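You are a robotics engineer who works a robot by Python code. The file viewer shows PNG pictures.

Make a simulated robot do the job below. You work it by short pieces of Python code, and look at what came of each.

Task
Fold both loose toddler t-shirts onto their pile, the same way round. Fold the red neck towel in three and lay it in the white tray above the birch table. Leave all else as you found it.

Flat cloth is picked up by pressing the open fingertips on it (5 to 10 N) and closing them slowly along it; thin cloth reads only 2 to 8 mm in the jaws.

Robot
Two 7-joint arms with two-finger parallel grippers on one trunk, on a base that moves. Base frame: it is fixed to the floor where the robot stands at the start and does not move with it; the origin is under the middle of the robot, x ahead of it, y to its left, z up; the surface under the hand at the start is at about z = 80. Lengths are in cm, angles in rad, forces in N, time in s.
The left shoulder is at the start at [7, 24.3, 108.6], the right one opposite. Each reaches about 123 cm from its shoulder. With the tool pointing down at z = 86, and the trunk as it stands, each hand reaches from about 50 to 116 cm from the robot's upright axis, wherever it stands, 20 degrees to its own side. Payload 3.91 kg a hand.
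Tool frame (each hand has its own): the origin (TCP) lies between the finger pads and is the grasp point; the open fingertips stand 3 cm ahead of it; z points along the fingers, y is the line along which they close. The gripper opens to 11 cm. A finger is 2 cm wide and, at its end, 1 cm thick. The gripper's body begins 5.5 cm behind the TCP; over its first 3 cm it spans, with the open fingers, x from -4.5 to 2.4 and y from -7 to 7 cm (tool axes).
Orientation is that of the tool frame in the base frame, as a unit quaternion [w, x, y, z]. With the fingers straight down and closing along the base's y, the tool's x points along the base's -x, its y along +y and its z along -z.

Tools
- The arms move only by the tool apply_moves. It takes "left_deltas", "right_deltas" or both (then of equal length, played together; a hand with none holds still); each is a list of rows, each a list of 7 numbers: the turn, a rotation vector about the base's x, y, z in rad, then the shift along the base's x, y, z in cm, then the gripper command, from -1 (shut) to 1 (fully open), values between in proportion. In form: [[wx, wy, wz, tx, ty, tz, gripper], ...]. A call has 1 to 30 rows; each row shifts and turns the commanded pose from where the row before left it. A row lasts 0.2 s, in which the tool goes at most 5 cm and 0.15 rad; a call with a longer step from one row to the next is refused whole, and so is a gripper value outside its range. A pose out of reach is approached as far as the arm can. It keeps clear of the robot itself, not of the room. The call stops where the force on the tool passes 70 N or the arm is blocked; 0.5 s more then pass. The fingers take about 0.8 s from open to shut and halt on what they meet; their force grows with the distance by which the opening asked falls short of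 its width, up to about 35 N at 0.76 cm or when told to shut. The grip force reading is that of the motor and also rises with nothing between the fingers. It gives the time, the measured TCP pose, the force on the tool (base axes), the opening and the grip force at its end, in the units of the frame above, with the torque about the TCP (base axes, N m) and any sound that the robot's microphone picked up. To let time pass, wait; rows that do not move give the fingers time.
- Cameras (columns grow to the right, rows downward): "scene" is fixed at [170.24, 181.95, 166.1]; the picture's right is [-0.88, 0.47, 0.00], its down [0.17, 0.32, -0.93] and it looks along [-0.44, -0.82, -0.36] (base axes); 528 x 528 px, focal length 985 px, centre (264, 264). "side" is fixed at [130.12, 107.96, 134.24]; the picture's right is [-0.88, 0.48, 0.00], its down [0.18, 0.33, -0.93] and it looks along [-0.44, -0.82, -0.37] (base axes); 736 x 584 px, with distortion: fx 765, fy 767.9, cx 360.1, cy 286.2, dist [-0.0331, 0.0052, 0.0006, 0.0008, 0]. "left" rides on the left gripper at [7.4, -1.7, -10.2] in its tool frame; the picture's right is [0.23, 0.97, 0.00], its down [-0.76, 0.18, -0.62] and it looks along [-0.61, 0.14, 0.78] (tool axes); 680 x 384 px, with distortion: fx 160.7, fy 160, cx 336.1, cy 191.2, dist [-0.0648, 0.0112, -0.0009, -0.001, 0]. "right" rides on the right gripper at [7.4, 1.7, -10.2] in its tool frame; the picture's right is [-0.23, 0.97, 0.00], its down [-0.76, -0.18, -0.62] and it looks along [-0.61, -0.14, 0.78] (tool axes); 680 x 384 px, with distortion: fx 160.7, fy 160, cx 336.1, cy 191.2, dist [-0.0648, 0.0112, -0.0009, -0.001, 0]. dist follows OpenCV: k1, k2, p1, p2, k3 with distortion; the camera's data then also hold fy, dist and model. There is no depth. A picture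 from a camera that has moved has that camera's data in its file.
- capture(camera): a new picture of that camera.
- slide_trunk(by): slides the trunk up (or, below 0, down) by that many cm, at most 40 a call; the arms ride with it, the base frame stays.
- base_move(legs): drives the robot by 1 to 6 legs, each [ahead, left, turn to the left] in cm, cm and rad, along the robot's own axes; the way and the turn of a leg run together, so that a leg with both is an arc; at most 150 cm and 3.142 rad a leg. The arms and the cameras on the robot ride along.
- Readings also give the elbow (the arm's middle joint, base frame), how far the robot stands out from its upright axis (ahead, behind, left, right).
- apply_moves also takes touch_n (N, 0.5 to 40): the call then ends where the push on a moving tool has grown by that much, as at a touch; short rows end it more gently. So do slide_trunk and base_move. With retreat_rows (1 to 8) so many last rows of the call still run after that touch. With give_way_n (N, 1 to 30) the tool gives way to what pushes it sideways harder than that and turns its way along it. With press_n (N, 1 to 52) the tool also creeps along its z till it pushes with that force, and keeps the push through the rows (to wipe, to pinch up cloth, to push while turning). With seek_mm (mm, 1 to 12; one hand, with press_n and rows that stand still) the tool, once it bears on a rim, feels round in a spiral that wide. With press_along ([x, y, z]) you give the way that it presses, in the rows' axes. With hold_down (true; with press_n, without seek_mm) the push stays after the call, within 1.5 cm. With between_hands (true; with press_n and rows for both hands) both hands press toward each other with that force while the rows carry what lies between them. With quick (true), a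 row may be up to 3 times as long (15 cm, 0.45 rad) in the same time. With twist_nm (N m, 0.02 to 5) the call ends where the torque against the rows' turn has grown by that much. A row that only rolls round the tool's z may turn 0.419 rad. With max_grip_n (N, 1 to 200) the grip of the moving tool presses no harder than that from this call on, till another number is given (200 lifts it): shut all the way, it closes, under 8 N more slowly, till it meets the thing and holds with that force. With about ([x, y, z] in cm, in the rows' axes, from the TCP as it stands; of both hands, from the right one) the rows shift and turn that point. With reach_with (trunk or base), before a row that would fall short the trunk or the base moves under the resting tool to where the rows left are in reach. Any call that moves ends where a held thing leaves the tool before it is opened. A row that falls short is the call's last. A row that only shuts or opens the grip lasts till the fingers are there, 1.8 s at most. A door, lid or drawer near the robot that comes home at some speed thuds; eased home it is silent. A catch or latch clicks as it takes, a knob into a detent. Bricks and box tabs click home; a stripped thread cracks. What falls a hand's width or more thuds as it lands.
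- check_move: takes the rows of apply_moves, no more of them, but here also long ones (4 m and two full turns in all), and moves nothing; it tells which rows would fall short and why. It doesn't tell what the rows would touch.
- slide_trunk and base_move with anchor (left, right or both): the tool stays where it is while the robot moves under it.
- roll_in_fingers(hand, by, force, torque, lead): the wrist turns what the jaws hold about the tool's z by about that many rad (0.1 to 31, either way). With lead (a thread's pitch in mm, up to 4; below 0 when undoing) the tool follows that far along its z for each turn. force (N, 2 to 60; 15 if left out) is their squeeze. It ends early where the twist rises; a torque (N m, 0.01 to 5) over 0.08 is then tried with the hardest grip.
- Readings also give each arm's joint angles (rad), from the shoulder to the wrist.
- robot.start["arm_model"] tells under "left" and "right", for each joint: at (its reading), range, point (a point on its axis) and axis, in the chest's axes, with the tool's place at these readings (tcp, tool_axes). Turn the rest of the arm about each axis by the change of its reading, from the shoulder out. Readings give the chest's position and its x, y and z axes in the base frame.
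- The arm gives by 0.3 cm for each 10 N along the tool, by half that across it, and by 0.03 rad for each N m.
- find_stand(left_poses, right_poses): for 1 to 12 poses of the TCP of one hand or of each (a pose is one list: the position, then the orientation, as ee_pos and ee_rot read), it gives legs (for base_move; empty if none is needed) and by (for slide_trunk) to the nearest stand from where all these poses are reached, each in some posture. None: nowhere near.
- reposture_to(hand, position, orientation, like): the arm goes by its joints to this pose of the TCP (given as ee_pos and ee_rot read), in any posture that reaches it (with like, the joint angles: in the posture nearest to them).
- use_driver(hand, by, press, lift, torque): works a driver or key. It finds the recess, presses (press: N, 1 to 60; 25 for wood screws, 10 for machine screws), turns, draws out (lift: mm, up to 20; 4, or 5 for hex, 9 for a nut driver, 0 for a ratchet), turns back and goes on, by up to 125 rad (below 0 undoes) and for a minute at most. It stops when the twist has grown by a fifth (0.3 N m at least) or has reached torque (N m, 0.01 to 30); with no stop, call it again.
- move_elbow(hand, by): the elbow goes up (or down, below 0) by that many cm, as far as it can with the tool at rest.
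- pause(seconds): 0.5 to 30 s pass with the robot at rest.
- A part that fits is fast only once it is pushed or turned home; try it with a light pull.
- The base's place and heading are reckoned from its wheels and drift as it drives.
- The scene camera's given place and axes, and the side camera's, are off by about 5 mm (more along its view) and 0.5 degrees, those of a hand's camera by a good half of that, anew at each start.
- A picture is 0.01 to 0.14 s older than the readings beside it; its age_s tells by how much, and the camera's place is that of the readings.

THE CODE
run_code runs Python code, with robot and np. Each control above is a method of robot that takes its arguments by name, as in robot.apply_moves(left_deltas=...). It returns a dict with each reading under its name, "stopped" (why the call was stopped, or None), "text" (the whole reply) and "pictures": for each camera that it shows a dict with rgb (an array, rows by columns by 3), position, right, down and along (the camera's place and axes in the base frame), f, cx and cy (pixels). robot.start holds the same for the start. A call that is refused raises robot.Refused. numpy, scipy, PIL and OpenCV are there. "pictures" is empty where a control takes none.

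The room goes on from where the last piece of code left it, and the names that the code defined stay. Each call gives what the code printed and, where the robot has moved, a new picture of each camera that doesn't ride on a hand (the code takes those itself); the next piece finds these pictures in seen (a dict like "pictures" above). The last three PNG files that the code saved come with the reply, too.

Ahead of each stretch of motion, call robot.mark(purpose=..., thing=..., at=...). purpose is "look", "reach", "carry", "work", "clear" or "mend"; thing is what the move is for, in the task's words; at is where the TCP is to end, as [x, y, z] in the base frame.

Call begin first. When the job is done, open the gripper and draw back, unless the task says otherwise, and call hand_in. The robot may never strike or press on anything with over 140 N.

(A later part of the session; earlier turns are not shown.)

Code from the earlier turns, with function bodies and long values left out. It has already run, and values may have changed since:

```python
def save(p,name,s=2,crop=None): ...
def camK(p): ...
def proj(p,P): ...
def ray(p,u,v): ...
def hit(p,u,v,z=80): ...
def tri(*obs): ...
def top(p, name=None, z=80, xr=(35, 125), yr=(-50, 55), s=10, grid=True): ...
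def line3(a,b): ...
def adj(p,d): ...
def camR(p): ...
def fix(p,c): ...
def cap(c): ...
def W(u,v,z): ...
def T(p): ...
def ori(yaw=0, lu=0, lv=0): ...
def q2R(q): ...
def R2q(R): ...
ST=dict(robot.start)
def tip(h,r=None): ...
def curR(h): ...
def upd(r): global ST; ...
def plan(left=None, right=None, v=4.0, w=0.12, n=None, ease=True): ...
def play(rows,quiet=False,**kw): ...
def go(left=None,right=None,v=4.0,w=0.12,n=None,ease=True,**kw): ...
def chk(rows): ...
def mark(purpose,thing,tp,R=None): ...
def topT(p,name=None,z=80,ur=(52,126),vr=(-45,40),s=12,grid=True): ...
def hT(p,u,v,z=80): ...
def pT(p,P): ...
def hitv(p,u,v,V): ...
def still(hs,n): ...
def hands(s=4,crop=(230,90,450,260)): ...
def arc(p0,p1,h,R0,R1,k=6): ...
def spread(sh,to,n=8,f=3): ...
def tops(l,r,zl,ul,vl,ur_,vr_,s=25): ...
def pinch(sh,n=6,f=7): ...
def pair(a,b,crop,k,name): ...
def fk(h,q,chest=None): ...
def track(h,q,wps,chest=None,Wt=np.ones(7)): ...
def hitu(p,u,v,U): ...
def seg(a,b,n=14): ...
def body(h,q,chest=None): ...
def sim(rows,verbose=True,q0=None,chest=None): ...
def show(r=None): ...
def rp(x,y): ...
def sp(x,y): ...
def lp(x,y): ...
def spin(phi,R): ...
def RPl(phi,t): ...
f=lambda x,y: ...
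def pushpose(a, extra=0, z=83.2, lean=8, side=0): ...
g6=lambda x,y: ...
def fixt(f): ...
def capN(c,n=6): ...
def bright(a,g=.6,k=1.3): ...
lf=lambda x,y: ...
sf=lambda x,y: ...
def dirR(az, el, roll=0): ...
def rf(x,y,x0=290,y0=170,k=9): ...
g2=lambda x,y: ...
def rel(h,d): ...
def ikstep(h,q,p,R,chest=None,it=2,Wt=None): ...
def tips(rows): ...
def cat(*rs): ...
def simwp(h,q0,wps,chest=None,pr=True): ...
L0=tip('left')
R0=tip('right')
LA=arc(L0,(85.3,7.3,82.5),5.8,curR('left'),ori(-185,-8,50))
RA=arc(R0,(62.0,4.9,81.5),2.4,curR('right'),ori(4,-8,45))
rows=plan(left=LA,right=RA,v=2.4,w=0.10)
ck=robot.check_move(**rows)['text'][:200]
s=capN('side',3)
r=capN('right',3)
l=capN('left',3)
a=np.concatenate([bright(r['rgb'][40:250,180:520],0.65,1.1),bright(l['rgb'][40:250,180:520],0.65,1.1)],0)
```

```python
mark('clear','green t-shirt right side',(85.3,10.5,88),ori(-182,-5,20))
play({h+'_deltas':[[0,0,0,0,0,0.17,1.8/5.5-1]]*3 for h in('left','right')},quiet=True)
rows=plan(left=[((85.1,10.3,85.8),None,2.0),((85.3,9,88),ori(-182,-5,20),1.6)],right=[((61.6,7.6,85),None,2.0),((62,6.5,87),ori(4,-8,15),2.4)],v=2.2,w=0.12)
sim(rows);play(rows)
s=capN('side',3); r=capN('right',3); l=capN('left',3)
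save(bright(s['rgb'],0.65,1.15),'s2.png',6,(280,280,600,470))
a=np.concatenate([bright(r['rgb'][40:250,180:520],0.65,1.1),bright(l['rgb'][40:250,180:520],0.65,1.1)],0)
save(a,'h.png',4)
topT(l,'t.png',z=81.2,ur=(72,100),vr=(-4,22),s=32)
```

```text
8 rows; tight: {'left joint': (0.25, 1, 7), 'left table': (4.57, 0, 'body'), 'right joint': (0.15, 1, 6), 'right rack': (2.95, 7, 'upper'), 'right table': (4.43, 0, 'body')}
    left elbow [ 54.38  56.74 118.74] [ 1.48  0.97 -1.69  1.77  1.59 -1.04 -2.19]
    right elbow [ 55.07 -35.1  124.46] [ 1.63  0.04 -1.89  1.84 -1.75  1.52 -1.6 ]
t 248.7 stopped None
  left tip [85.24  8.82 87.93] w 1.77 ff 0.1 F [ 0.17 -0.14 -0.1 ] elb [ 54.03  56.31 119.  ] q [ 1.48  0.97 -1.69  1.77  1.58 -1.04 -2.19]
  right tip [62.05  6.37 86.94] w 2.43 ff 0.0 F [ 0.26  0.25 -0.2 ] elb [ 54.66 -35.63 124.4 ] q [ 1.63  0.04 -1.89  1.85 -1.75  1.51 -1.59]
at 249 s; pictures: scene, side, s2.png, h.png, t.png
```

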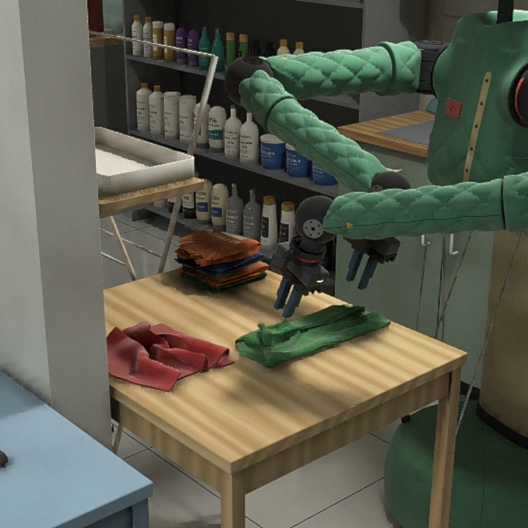

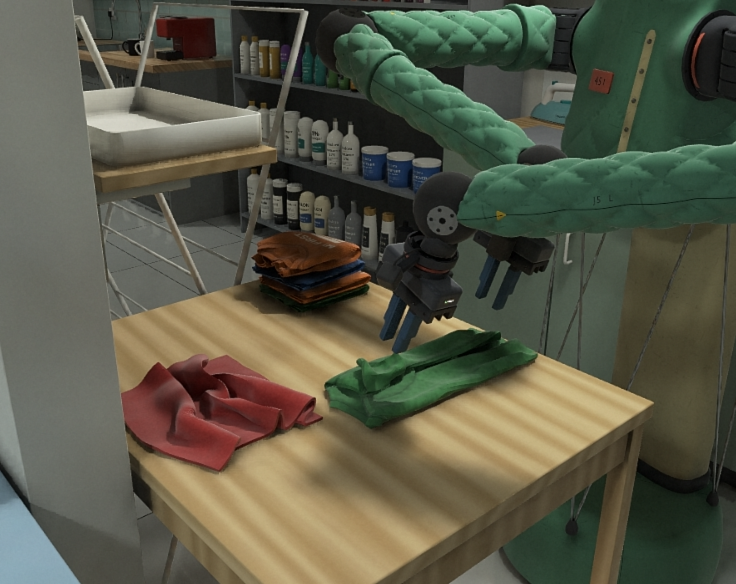

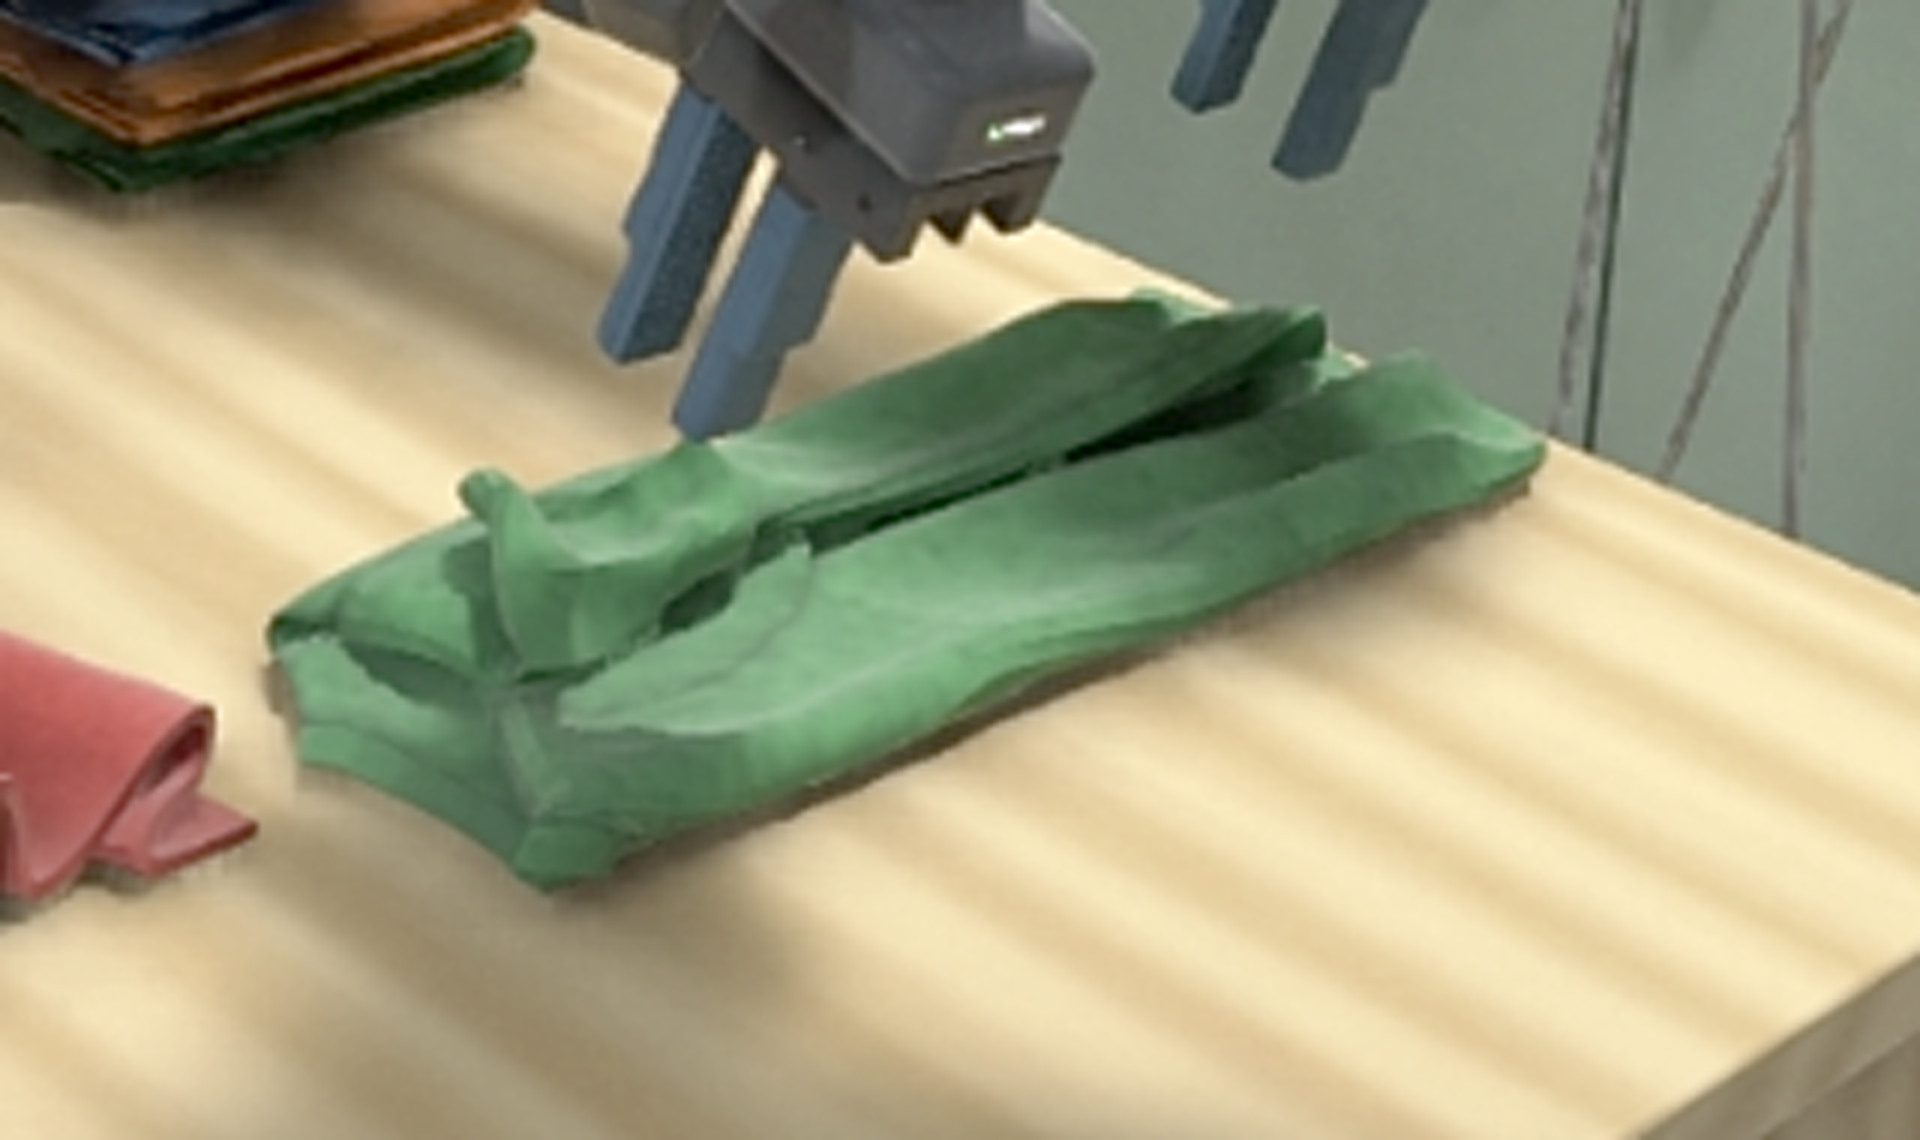

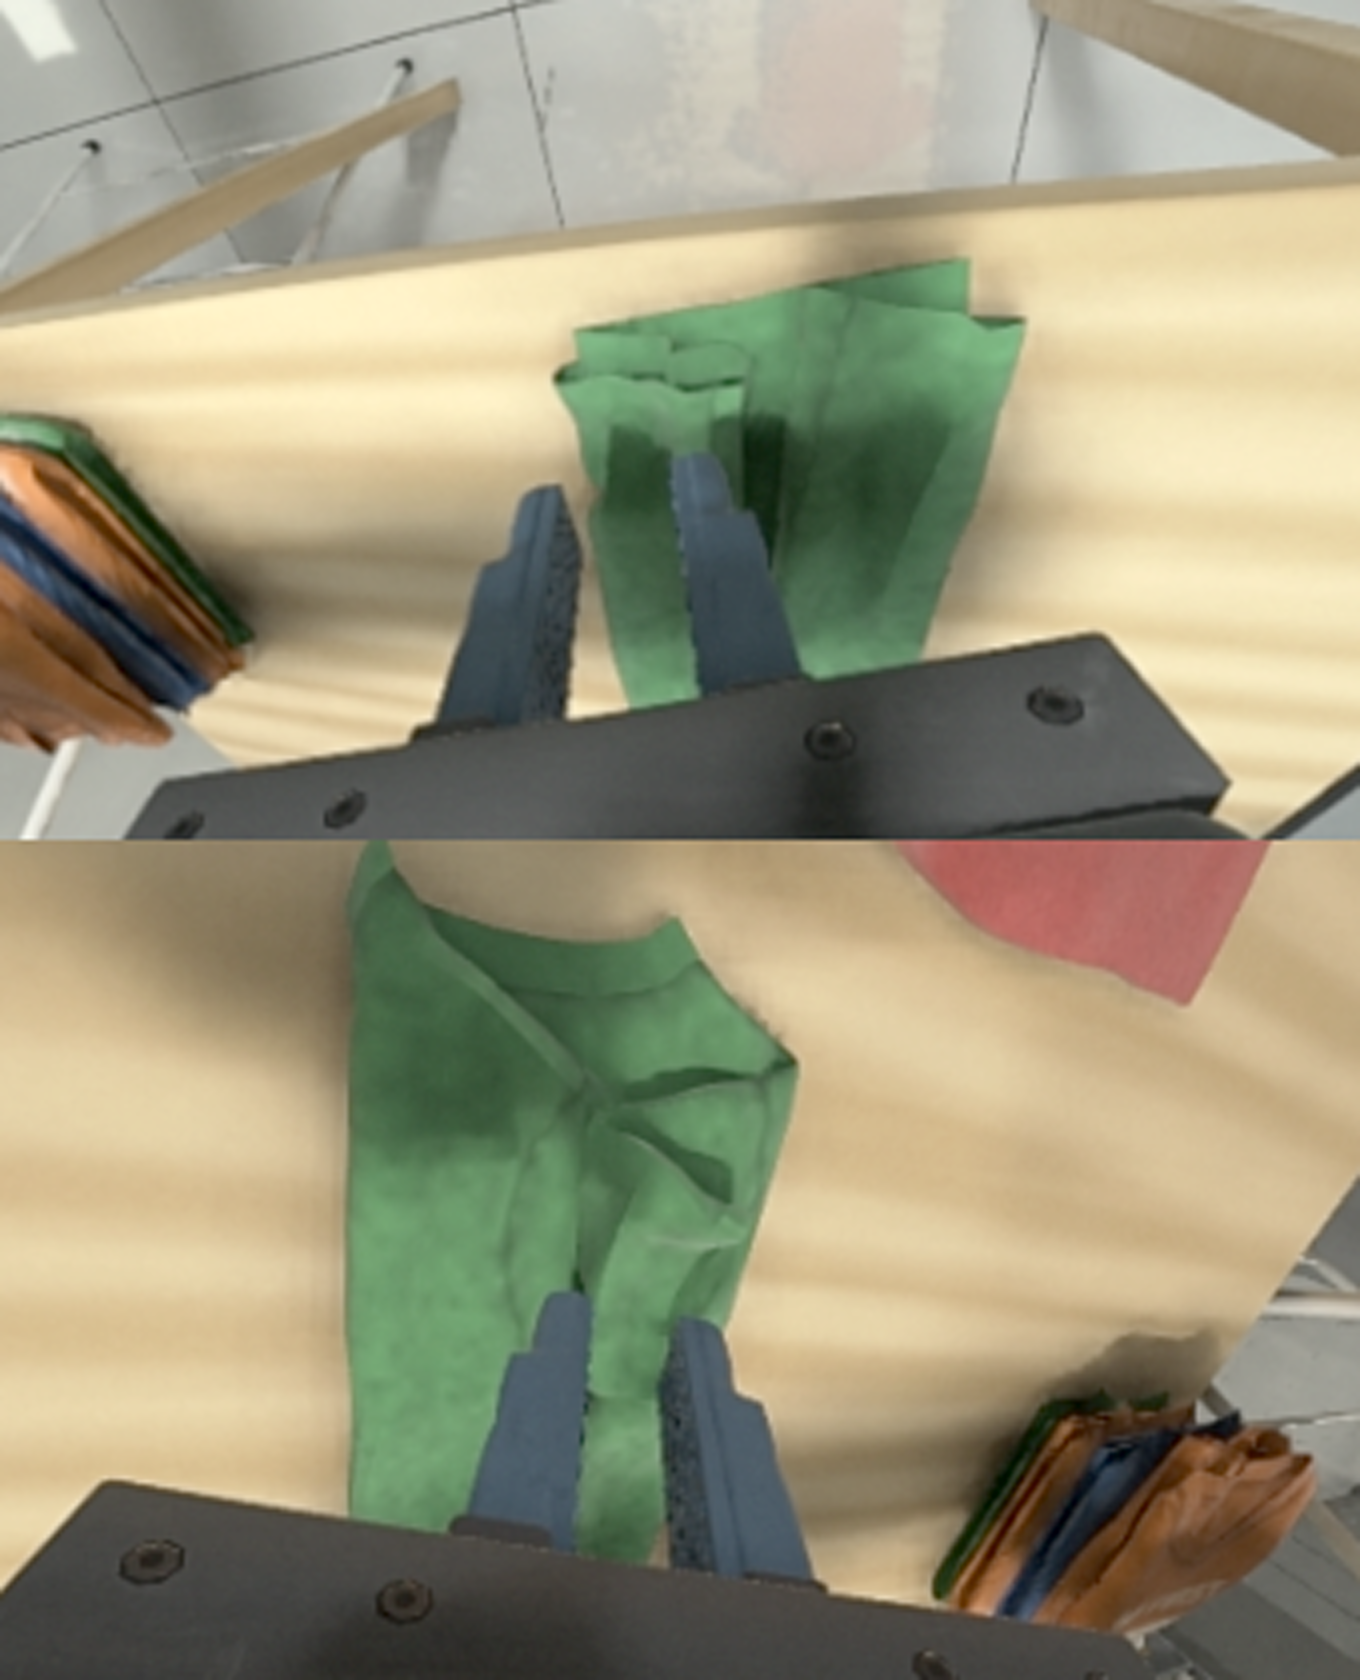

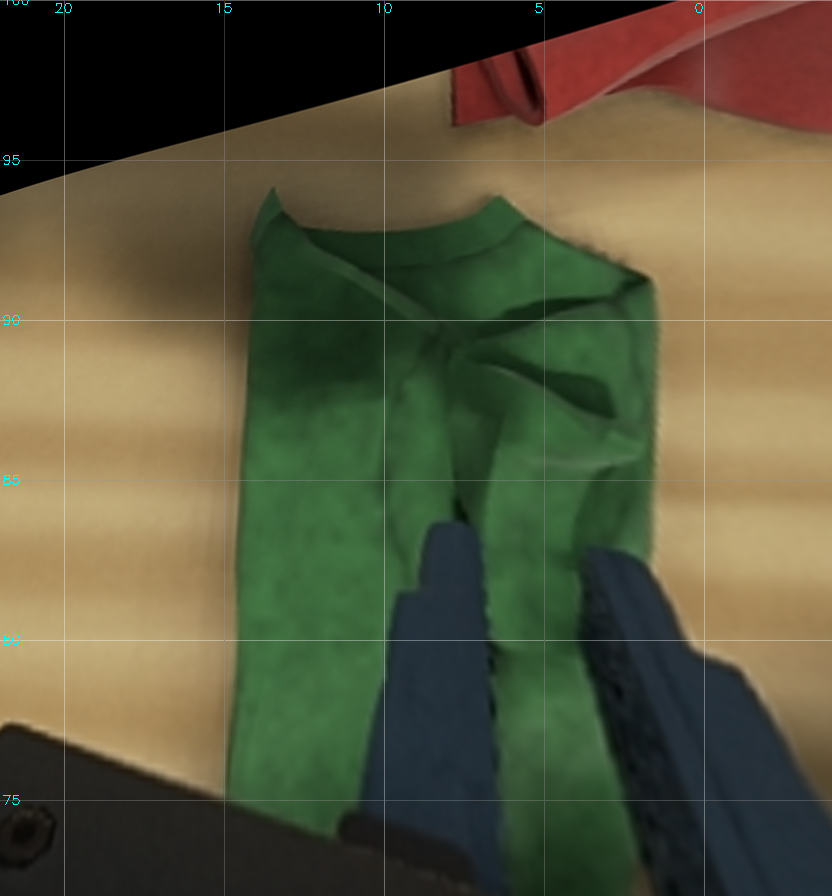

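```python
qL=np.array(ST['left_joint angles'])
cp=np.array(ST['chest position']);ca=np.array(ST['chest axes']).T
for y0,roll in((-180,-90),(0,90)):
    print('=== variant',y0,roll)
    RPv=lambda phi,t: spin(phi,ori(roll,-t))
    w=[((91.6,8.3,83),ori(-180))]+([((91.6,8.3,83),ori(-90)),((91.6,8.3,80.3),ori(0))] if y0==0 else [])+[((78,8.3,94),ori(y0,-35)),((63.7,8.3,83.8),ori(y0,-70)),((56,8.3,86),ori(y0,-75)),((55,8.3,84),RPv(0,86)),((58.1,8.3,82.7),RPv(0,86)),((59,8,85),RPv(0,80)),((66,7,95),RPv(-15,70)),((72,0,99.5),RPv(-55,64))]
    q1=simwp('left',qL,w)
    print('  -- trunk as is'); w2=[((72,-12,100),RPv(-95,62)),((70,-23,100.3),RPv(-140,62)),((67.8,-29,99.3),RPv(-180,64)),((71.3,-29,95.2),RPv(-180,63)),((75,-29,91.5),RPv(-180,60)),((81,-29,92),RPv(-180,55))]
    simwp('left',q1,w2)
```

```text
=== variant -180 -90
left [91.6  8.3 83. ] q [ 1.5   0.73 -1.8   1.47  1.54 -1.3  -2.17] elb [ 61.  46. 119.] {}
left [78.   8.3 94. ] q [ 1.63  0.95 -1.86  2.16  0.83 -1.31 -1.56] elb [ 55.  56. 123.] {}
left [63.7  8.3 83.8] q [ 1.31  0.86 -2.13  2.38 -0.25 -1.75 -1.12] elb [ 56.  53. 111.] {'joint': (0.13, 4)}
left [56.   8.3 86. ] q [ 0.96  0.9  -1.88  2.49 -0.54 -1.88 -1.35] elb [ 50.  55. 101.] {'joint': (0.02, 4)}
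left [55.   8.3 84. ] q [ 0.63  0.91 -1.65  2.4  -0.91 -1.78  0.1 ] elb [42. 57. 93.] {'joint': (0.03, 4)}
left [58.1  8.3 82.7] q [ 0.65  0.91 -1.63  2.35 -0.87 -1.73  0.14] elb [42. 57. 94.] {'joint': (0.14, 4)}
left [59.  8. 85.] q [ 0.69  0.92 -1.58  2.41 -0.7  -1.73  0.09] elb [43. 57. 95.] {'joint': (0.1, 4)}
left [66.  7. 95.] q [ 0.93  1.08 -1.44  2.49 -0.18 -1.36 -0.05] elb [ 45.  62. 106.] {'joint': (0.02, 4)}
left [72.   0.  99.5] q [ 1.3   1.15 -1.57  2.28  0.53 -0.51 -0.66] elb [ 47.  64. 116.] {'joint': (0.03, 4)}
  -- trunk as is
left [ 72. -12. 100.] q [ 2.1   0.62 -2.54  1.96  0.73  0.4  -0.73] elb [ 59.  42. 143.] {'joint': (0.02, 3)}
left [ 70.  -23.  100.3] q [ 2.    0.24 -2.52  1.52  0.34  1.12 -0.61] elb [ 63.  22. 142.] {'joint': (0.02, 3)}
left [ 67.8 -29.   99.3] q [ 1.85 -0.05 -2.46  1.12  0.08  1.72 -0.78] elb [ 63.   6. 135.] {'joint': (0.06, 3), 'shelf': (3.74, 'wrist')}
left [ 71.3 -29.   95.2] q [ 1.77 -0.08 -2.49  0.98  0.04  1.77 -0.81] elb [ 63.   4. 130.] {'joint': (0.08, 3), 'shelf': (3.42, 'wrist'), 'pile': (4.53, 'body')}
left [ 75.  -29.   91.5] q [ 1.69 -0.12 -2.51  0.81 -0.    1.81 -0.85] elb [ 63.   3. 126.] {'joint': (0.05, 3), 'rack': (4.29, 'cam'), 'shelf': (3.67, 'wrist'), 'pile': (4.46, 'body')}
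left [ 81. -29.  92.] q [ 1.61 -0.17 -2.55  0.54 -0.05  1.93 -0.88] elb [ 62.  -0. 121.] {'joint': (0.02, 3), 'rack': (3.63, 'cam'), 'shelf': (0.88, 'fore'), 'bracket': (0.69, 'wrist')}
=== variant 0 90
left [91.6  8.3 83. ] q [ 1.5   0.73 -1.8   1.47  1.54 -1.3  -2.17] elb [ 61.  46. 119.] {}
left [91.6  8.3 83. ] q [ 1.49  0.73 -1.78  1.47  1.54 -1.3  -0.6 ] elb [ 61.  46. 118.] {}
left [91.6  8.3 80.3] q [ 1.45  0.72 -1.77  1.45  1.51 -1.28  0.96] elb [ 61.  45. 117.] {}
left [78.   8.3 94. ] q [ 1.6   0.96 -1.83  2.16  0.83 -1.33  1.57] elb [ 55.  56. 122.] {}
left [63.7  8.3 83.8] q [ 1.28  0.87 -2.09  2.38 -0.26 -1.75  2.  ] elb [ 55.  53. 110.] {'joint': (0.13, 4)}
left [56.   8.3 86. ] q [ 0.96  0.9  -1.88  2.49 -0.54 -1.88  1.79] elb [ 50.  55. 101.] {'joint': (0.02, 4)}
left [55.   8.3 84. ] q [-0.01  0.78 -0.94  2.4  -1.05 -1.39  2.98] elb [22. 57. 82.] {'joint': (0.02, 7)}
left [58.1  8.3 82.7] q [-0.03  0.75 -0.86  2.35 -1.02 -1.31  2.98] elb [21. 56. 81.] {'joint': (0.02, 7)}
left [59.  8. 85.] q [ 0.01  0.74 -0.83  2.41 -0.84 -1.36  2.86] elb [23. 55. 81.] {'joint': (0.08, 7)}
left [66.  7. 95.] q [ 0.28  0.88 -0.7   2.49 -0.17 -1.28  2.64] elb [34. 59. 88.] {'joint': (0.02, 4)}
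left [72.   0.  99.5] q [ 0.71  1.05 -0.88  2.28  0.77 -0.7   2.06] elb [ 43.  62. 102.] {'joint': (0.03, 4)}
  -- trunk as is
left [ 72. -12. 100.] q [ 0.99  0.84 -1.07  1.96  1.79 -0.8   0.93] elb [ 53.  52. 103.] {}
left [ 70.  -23.  100.3] q [ 1.1   0.45 -1.09  1.52  2.16 -1.45  0.32] elb [ 61.  33. 101.] {}
left [ 67.8 -29.   99.3] q [ 1.4   0.16 -1.55  1.12  2.48 -1.88 -0.25] elb [ 66.  16. 113.] {'joint': (0.13, 6), 'shelf': (3.74, 'wrist')}
left [ 71.3 -29.   95.2] q [ 1.46  0.11 -1.74  0.98  2.56 -1.88 -0.42] elb [ 65.  13. 116.] {'joint': (0.13, 6), 'shelf': (3.42, 'wrist'), 'pile': (4.53, 'body')}
left [ 75.  -29.   91.5] q [ 1.5   0.03 -1.93  0.81  2.62 -1.88 -0.59] elb [ 65.   9. 117.] {'joint': (0.13, 6), 'shelf': (3.67, 'wrist'), 'pile': (4.46, 'body')}
left [ 81. -29.  92.] q [ 1.56 -0.12 -2.28  0.54  2.85 -1.94 -0.8 ] elb [ 63.   2. 120.] {'joint': (0.0, 5), 'err': (-0.68, ''), 'shelf': (1.05, 'fore'), 'bracket': (0.69, 'wrist')}
at 249 s; pictures: none, as the robot has not moved
```

```python
mark('work','green t-shirt right sleeve',(85.5,13,82),ori(-70))
upd(robot.move_elbow(hand='right',by=-16)); show()
rows=plan(left=[((85.5,3,87.5),ori(-150,-2,8),0.3),((85.5,0.2,84.5),ori(-122,0,0),0),((85.5,0.6,82.7),ori(-108,0,0),0),((85.3,6.5,82.2),ori(-92,0,0),0),((85.2,12.5,82.1),ori(-76,0,0),0),((87.5,12.5,86),ori(-42,0,0),1.5),((91.5,8.4,84.5),ori(0,0,0),2.8)],
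          right=[((62.5,3,87.3),ori(4,-10,-2),3),((63,-0.5,87.5),ori(4,-12,-14),3.8),((63.5,-2,87.5),ori(4,-12,-18),4.2),((64.5,-4,87.7),ori(4,-12,-20),4.8),((65.5,-6,88),ori(4,-12,-20),5.4),((67,-7.5,88.5),ori(4,-12,-20),6.2),((69,-8.5,89),ori(4,-12,-20),7)],v=2.6,w=0.145)
ck=robot.check_move(**rows)['text'][:200];print(ck);sim(rows)
```

```text
t 250.3 stopped None
  left tip [85.27  8.88 88.01] w 1.77 ff 0.1 F [ 0.1  -0.02  0.  ] elb [ 53.95  56.43 119.  ] q [ 1.48  0.97 -1.69  1.77  1.58 -1.04 -2.19]
  right tip [62.03  6.3  86.86] w 2.43 ff 0.0 F [ 0.02  0.1  -0.2 ] elb [ 52.2  -37.95 108.  ] q [ 1.3   0.1  -1.59  1.85 -2.01  1.85 -1.71]
every row is in reach
25 rows; tight: {'left shelf': (5.12, 24, 'wrist'), 'right joint': (0.18, 0, 6), 'right pile': (6.72, 22, 'body')}
    left elbow [ 60.8   46.65 118.71] [ 1.5   0.75 -1.75  1.5   1.54 -1.35  0.97]
    right elbow [ 39.5  -59.42 104.3 ] [ 1.16  0.56 -1.34  1.97 -1.94  1.29 -2.07]
at 250 s; pictures: scene, side
```

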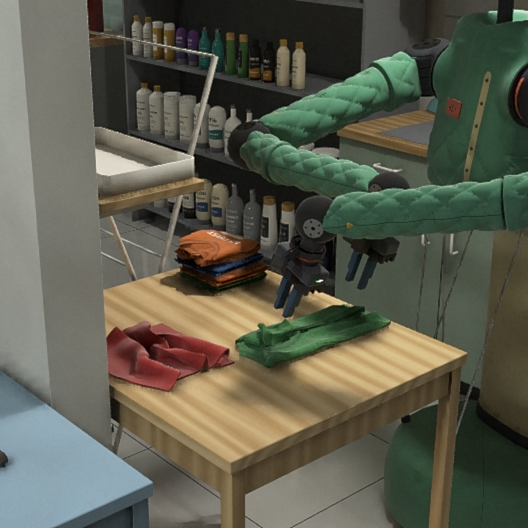

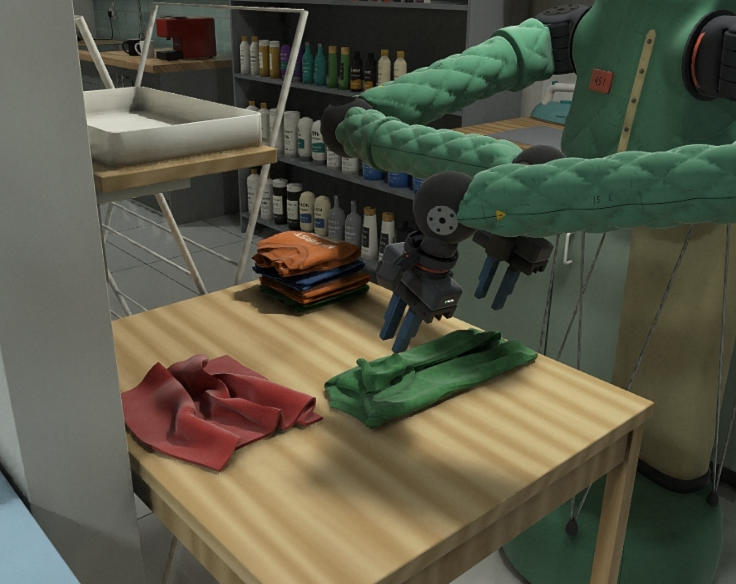

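```python
play(rows)
s=capN('side',3); l=capN('left',4)
save(bright(s['rgb'],0.65,1.15),'s2.png',6,(280,280,600,470))
topT(l,'t.png',z=80.8,ur=(68,100),vr=(-4,22),s=32)
save(bright(l['rgb'],0.65,1.1),'h.png',4,(160,0,520,240))
```

```text
t 256.3 stopped None
  left tip [91.57  8.49 84.48] w 2.7 ff 0.1 F [ 0.08 -0.12  0.  ] elb [ 60.31  46.81 119.2 ] q [ 1.51  0.76 -1.77  1.51  1.54 -1.33  0.98]
  right tip [69.   -8.43 89.08] w 6.93 ff 0.1 F [-0.17  0.14  0.2 ] elb [ 39.67 -59.75 105.2 ] q [ 1.19  0.56 -1.37  1.97 -1.93  1.28 -2.06]
at 256 s; pictures: scene, side, s2.png, t.png, h.png
```

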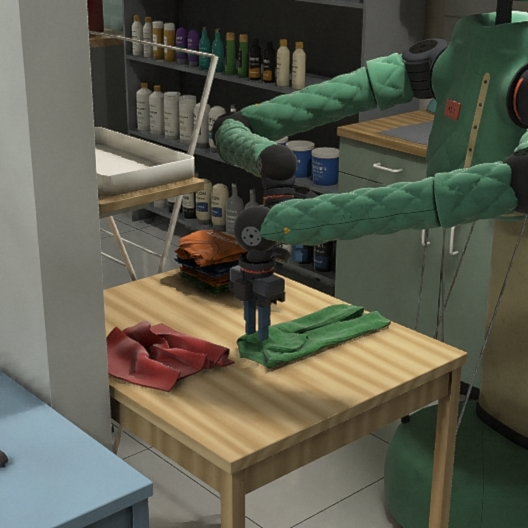

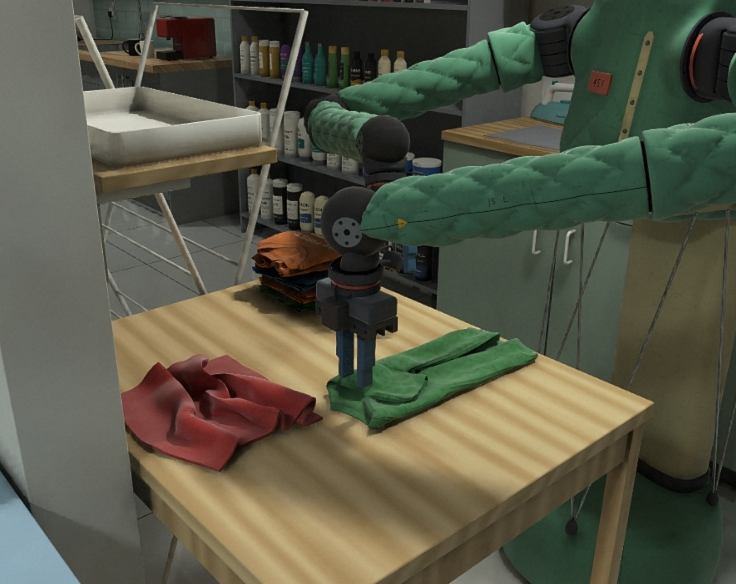

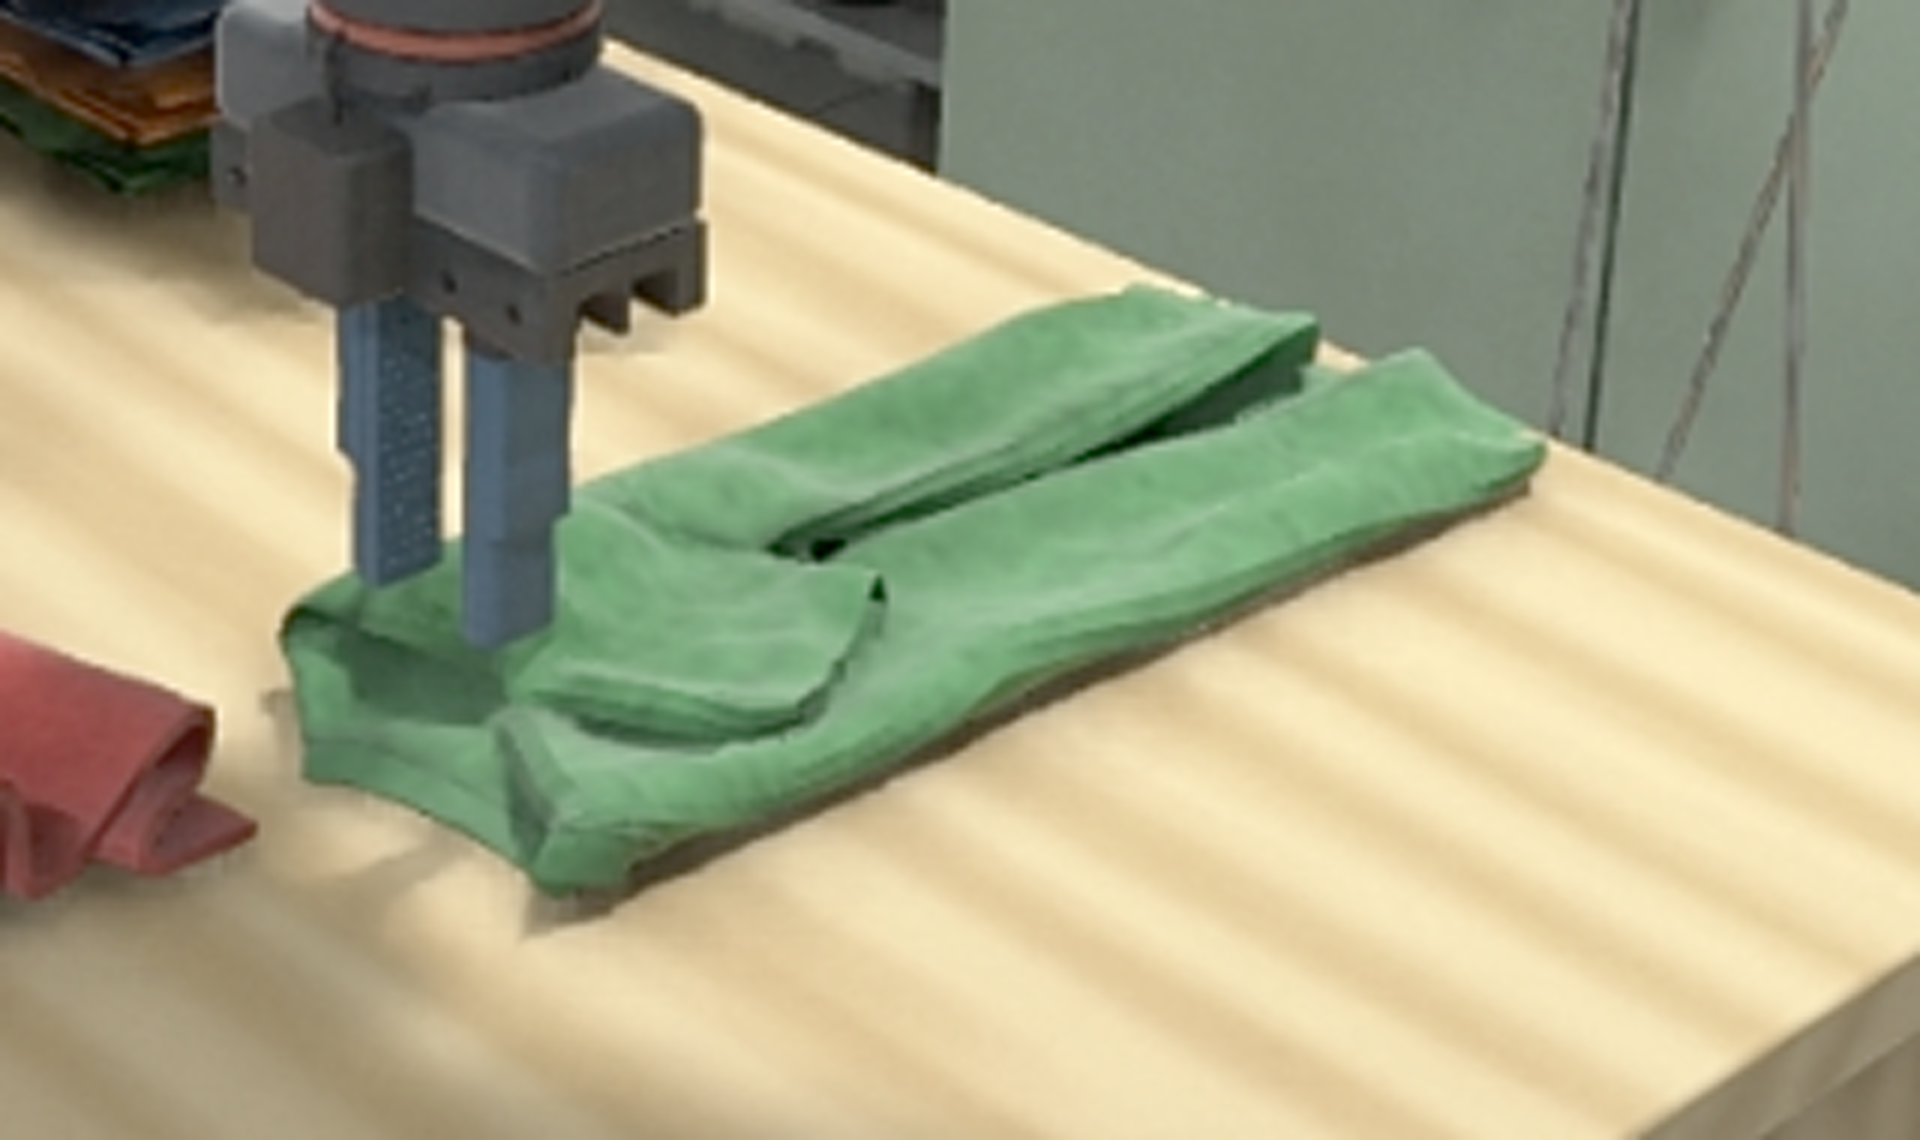

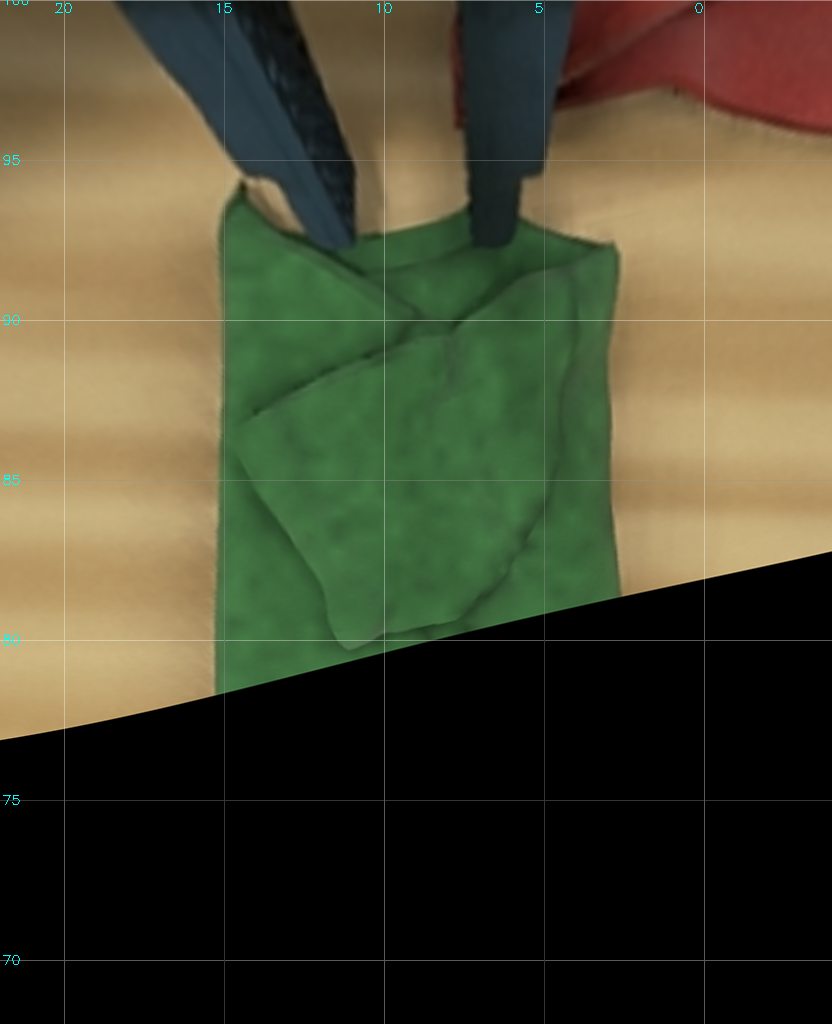

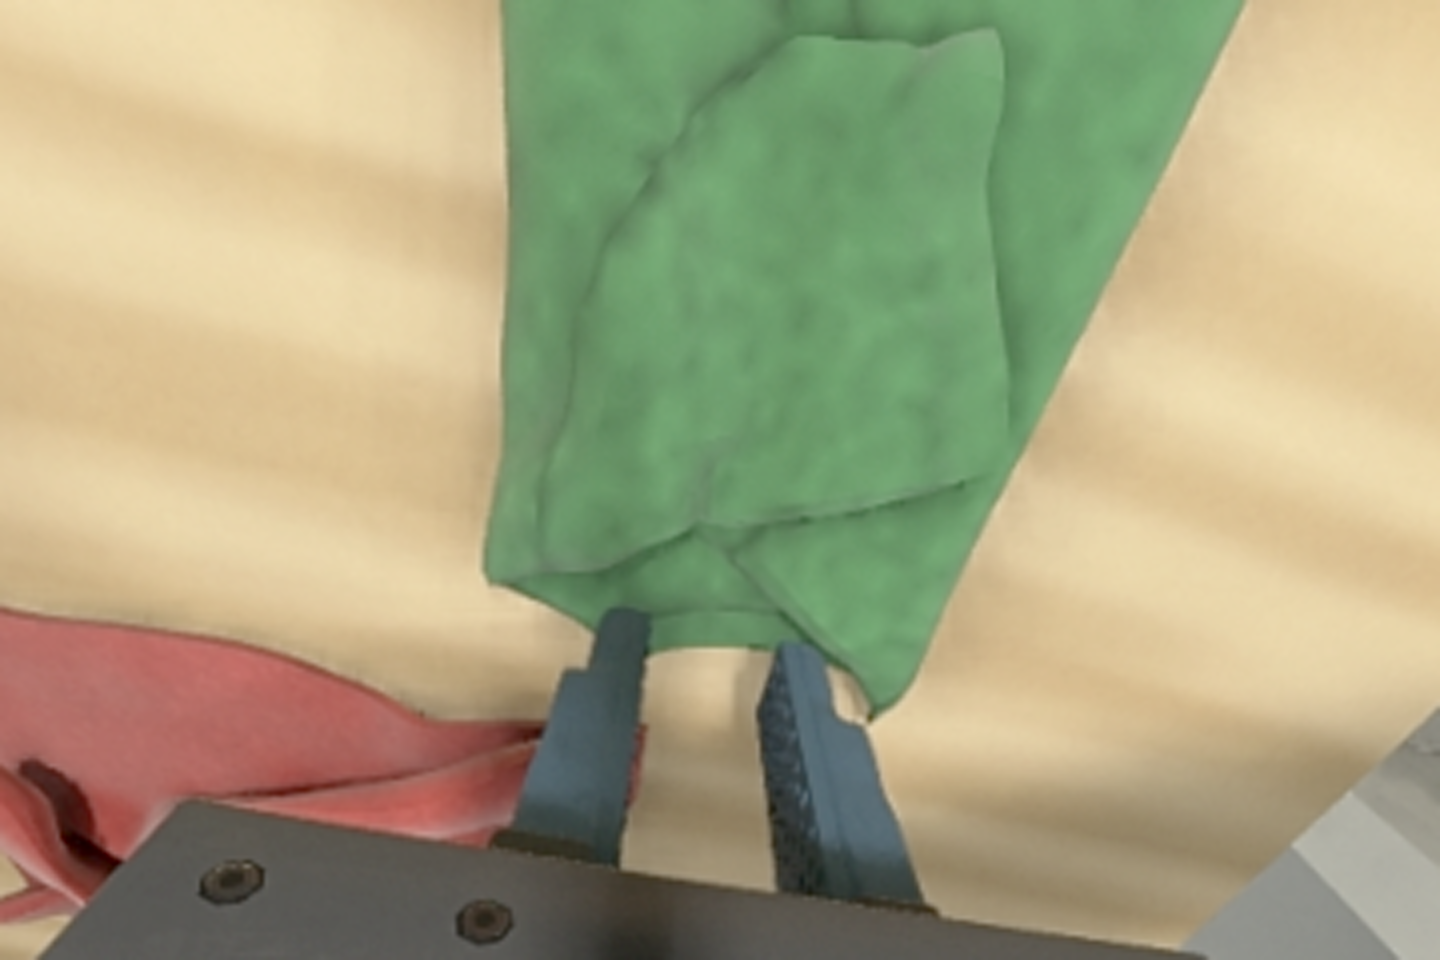

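```python
mark('reach','green t-shirt collar',(91.6,8.7,80.3),ori(0))
go(left=[((91.6,8.7,80.6),ori(0),2.8)],v=1.5)
play(still(['left'],3),press_n=7)
pinch({'left':(0,0,0)})
l=capN('left',2)
save(bright(l['rgb'],0.6,1.2),'h.png',5,(200,40,480,230))
L0=tip('left')
rows=plan(left=arc(L0,(62.7,8.9,83.8),11.5,ori(0),ori(0,-70),k=8),v=2.8,w=0.1)
ck=robot.check_move(**rows)['text'][:200];print(ck);sim(rows)
```

```text
t 257.6 stopped None
  left tip [91.56  8.72 80.62] w 2.7 ff 0.1 F [ 0.08 -0.12  0.  ] elb [ 60.4   46.28 117.7 ] q [ 1.47  0.75 -1.78  1.48  1.51 -1.28  0.97]
  right tip [68.97 -8.43 89.04] w 6.93 ff 0.1 F [-0.22 -0.05  0.4 ] elb [ 39.67 -59.75 105.3 ] q [ 1.19  0.56 -1.37  1.97 -1.93  1.28 -2.06]
t 258.5 stopped None
  left tip [91.55  8.69 80.26] w 2.73 ff 0.6 F [-0.95  2.16  8.5 ] elb [ 60.48  46.16 117.4 ] q [ 1.47  0.74 -1.78  1.48  1.51 -1.28  0.97]
  right tip [68.96 -8.43 89.12] w 6.93 ff 0.0 F [-0.12 -0.08  0.2 ] elb [ 39.67 -59.75 105.3 ] q [ 1.19  0.56 -1.37  1.97 -1.93  1.28 -2.07]
t 265.2 stopped None
  left tip [91.61  8.7  80.28] w 0.3 ff 6.7 F [-0.42  0.4   6.6 ] elb [ 60.4   46.28 117.3 ] q [ 1.47  0.74 -1.78  1.48  1.51 -1.28  0.97]
  right tip [68.99 -8.43 89.09] w 6.93 ff 0.2 F [-0.04 -0.2   0.3 ] elb [ 39.69 -59.65 105.3 ] q [ 1.19  0.56 -1.37  1.97 -1.93  1.28 -2.07]
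every row is in reach
16 rows; tight: {'left joint': (0.06, 13, 4), 'right pile': (6.76, 15, 'body'), 'arms': (6.38, 8, 'body/body')}
    left elbow [ 55.12  53.24 110.69] [ 1.3   0.88 -2.13  2.41 -0.28 -1.78  2.01]
    right elbow [ 39.9  -59.76 105.21] [ 1.19  0.56 -1.37  1.97 -1.93  1.28 -2.07]
at 265 s; pictures: scene, side, h.png
```

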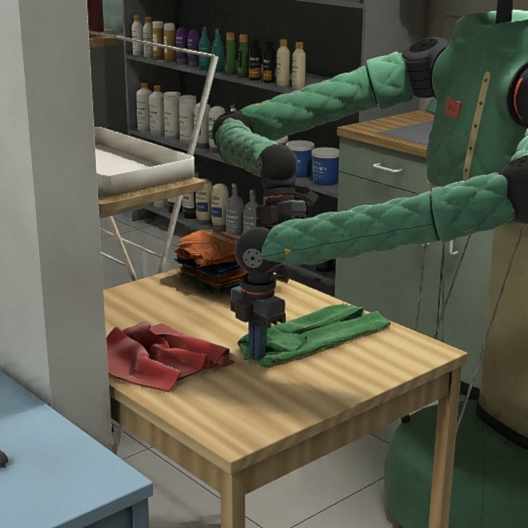

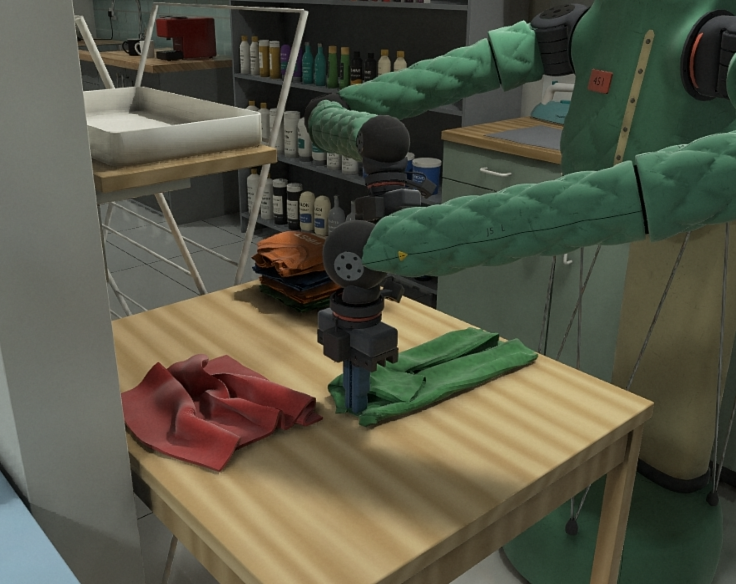

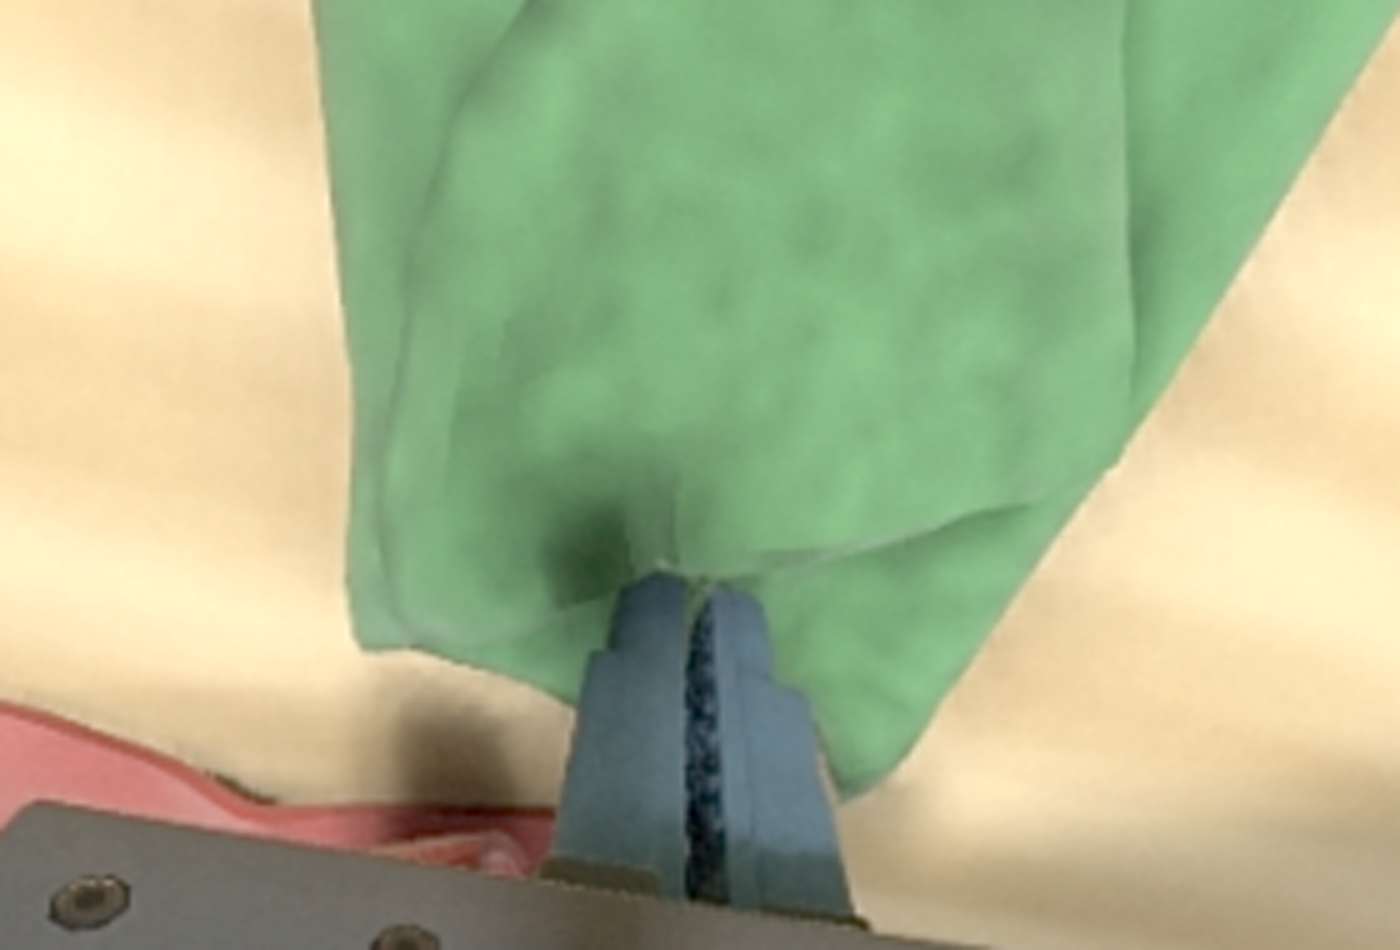

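```python
mark('work','green t-shirt half fold',(62.7,8.9,83.8),ori(0,-70))
play(rows)
s=capN('side',4); l=capN('left',3); r=capN('right',3)
save(bright(s['rgb'],0.65,1.15),'s2.png',8,(370,280,600,440))
save(bright(l['rgb'],0.6,1.2),'h.png',4,(160,20,520,240))
save(bright(r['rgb'],0.6,1.2),'r2.png',4,(300,0,680,300))
```

```text
t 268.9 stopped None
  left tip [62.62  8.96 83.47] w 0.3 ff 7.0 F [ 0.29 -0.07  0.  ] elb [ 54.53  53.53 109.9 ] q [ 1.27  0.89 -2.11  2.41 -0.28 -1.77  2.01]
  right tip [68.99 -8.42 89.1 ] w 6.93 ff 0.1 F [ 0.2  -0.04  0.2 ] elb [ 39.69 -59.65 105.3 ] q [ 1.19  0.56 -1.37  1.97 -1.93  1.28 -2.07]
at 269 s; pictures: scene, side, s2.png, h.png, r2.png
```

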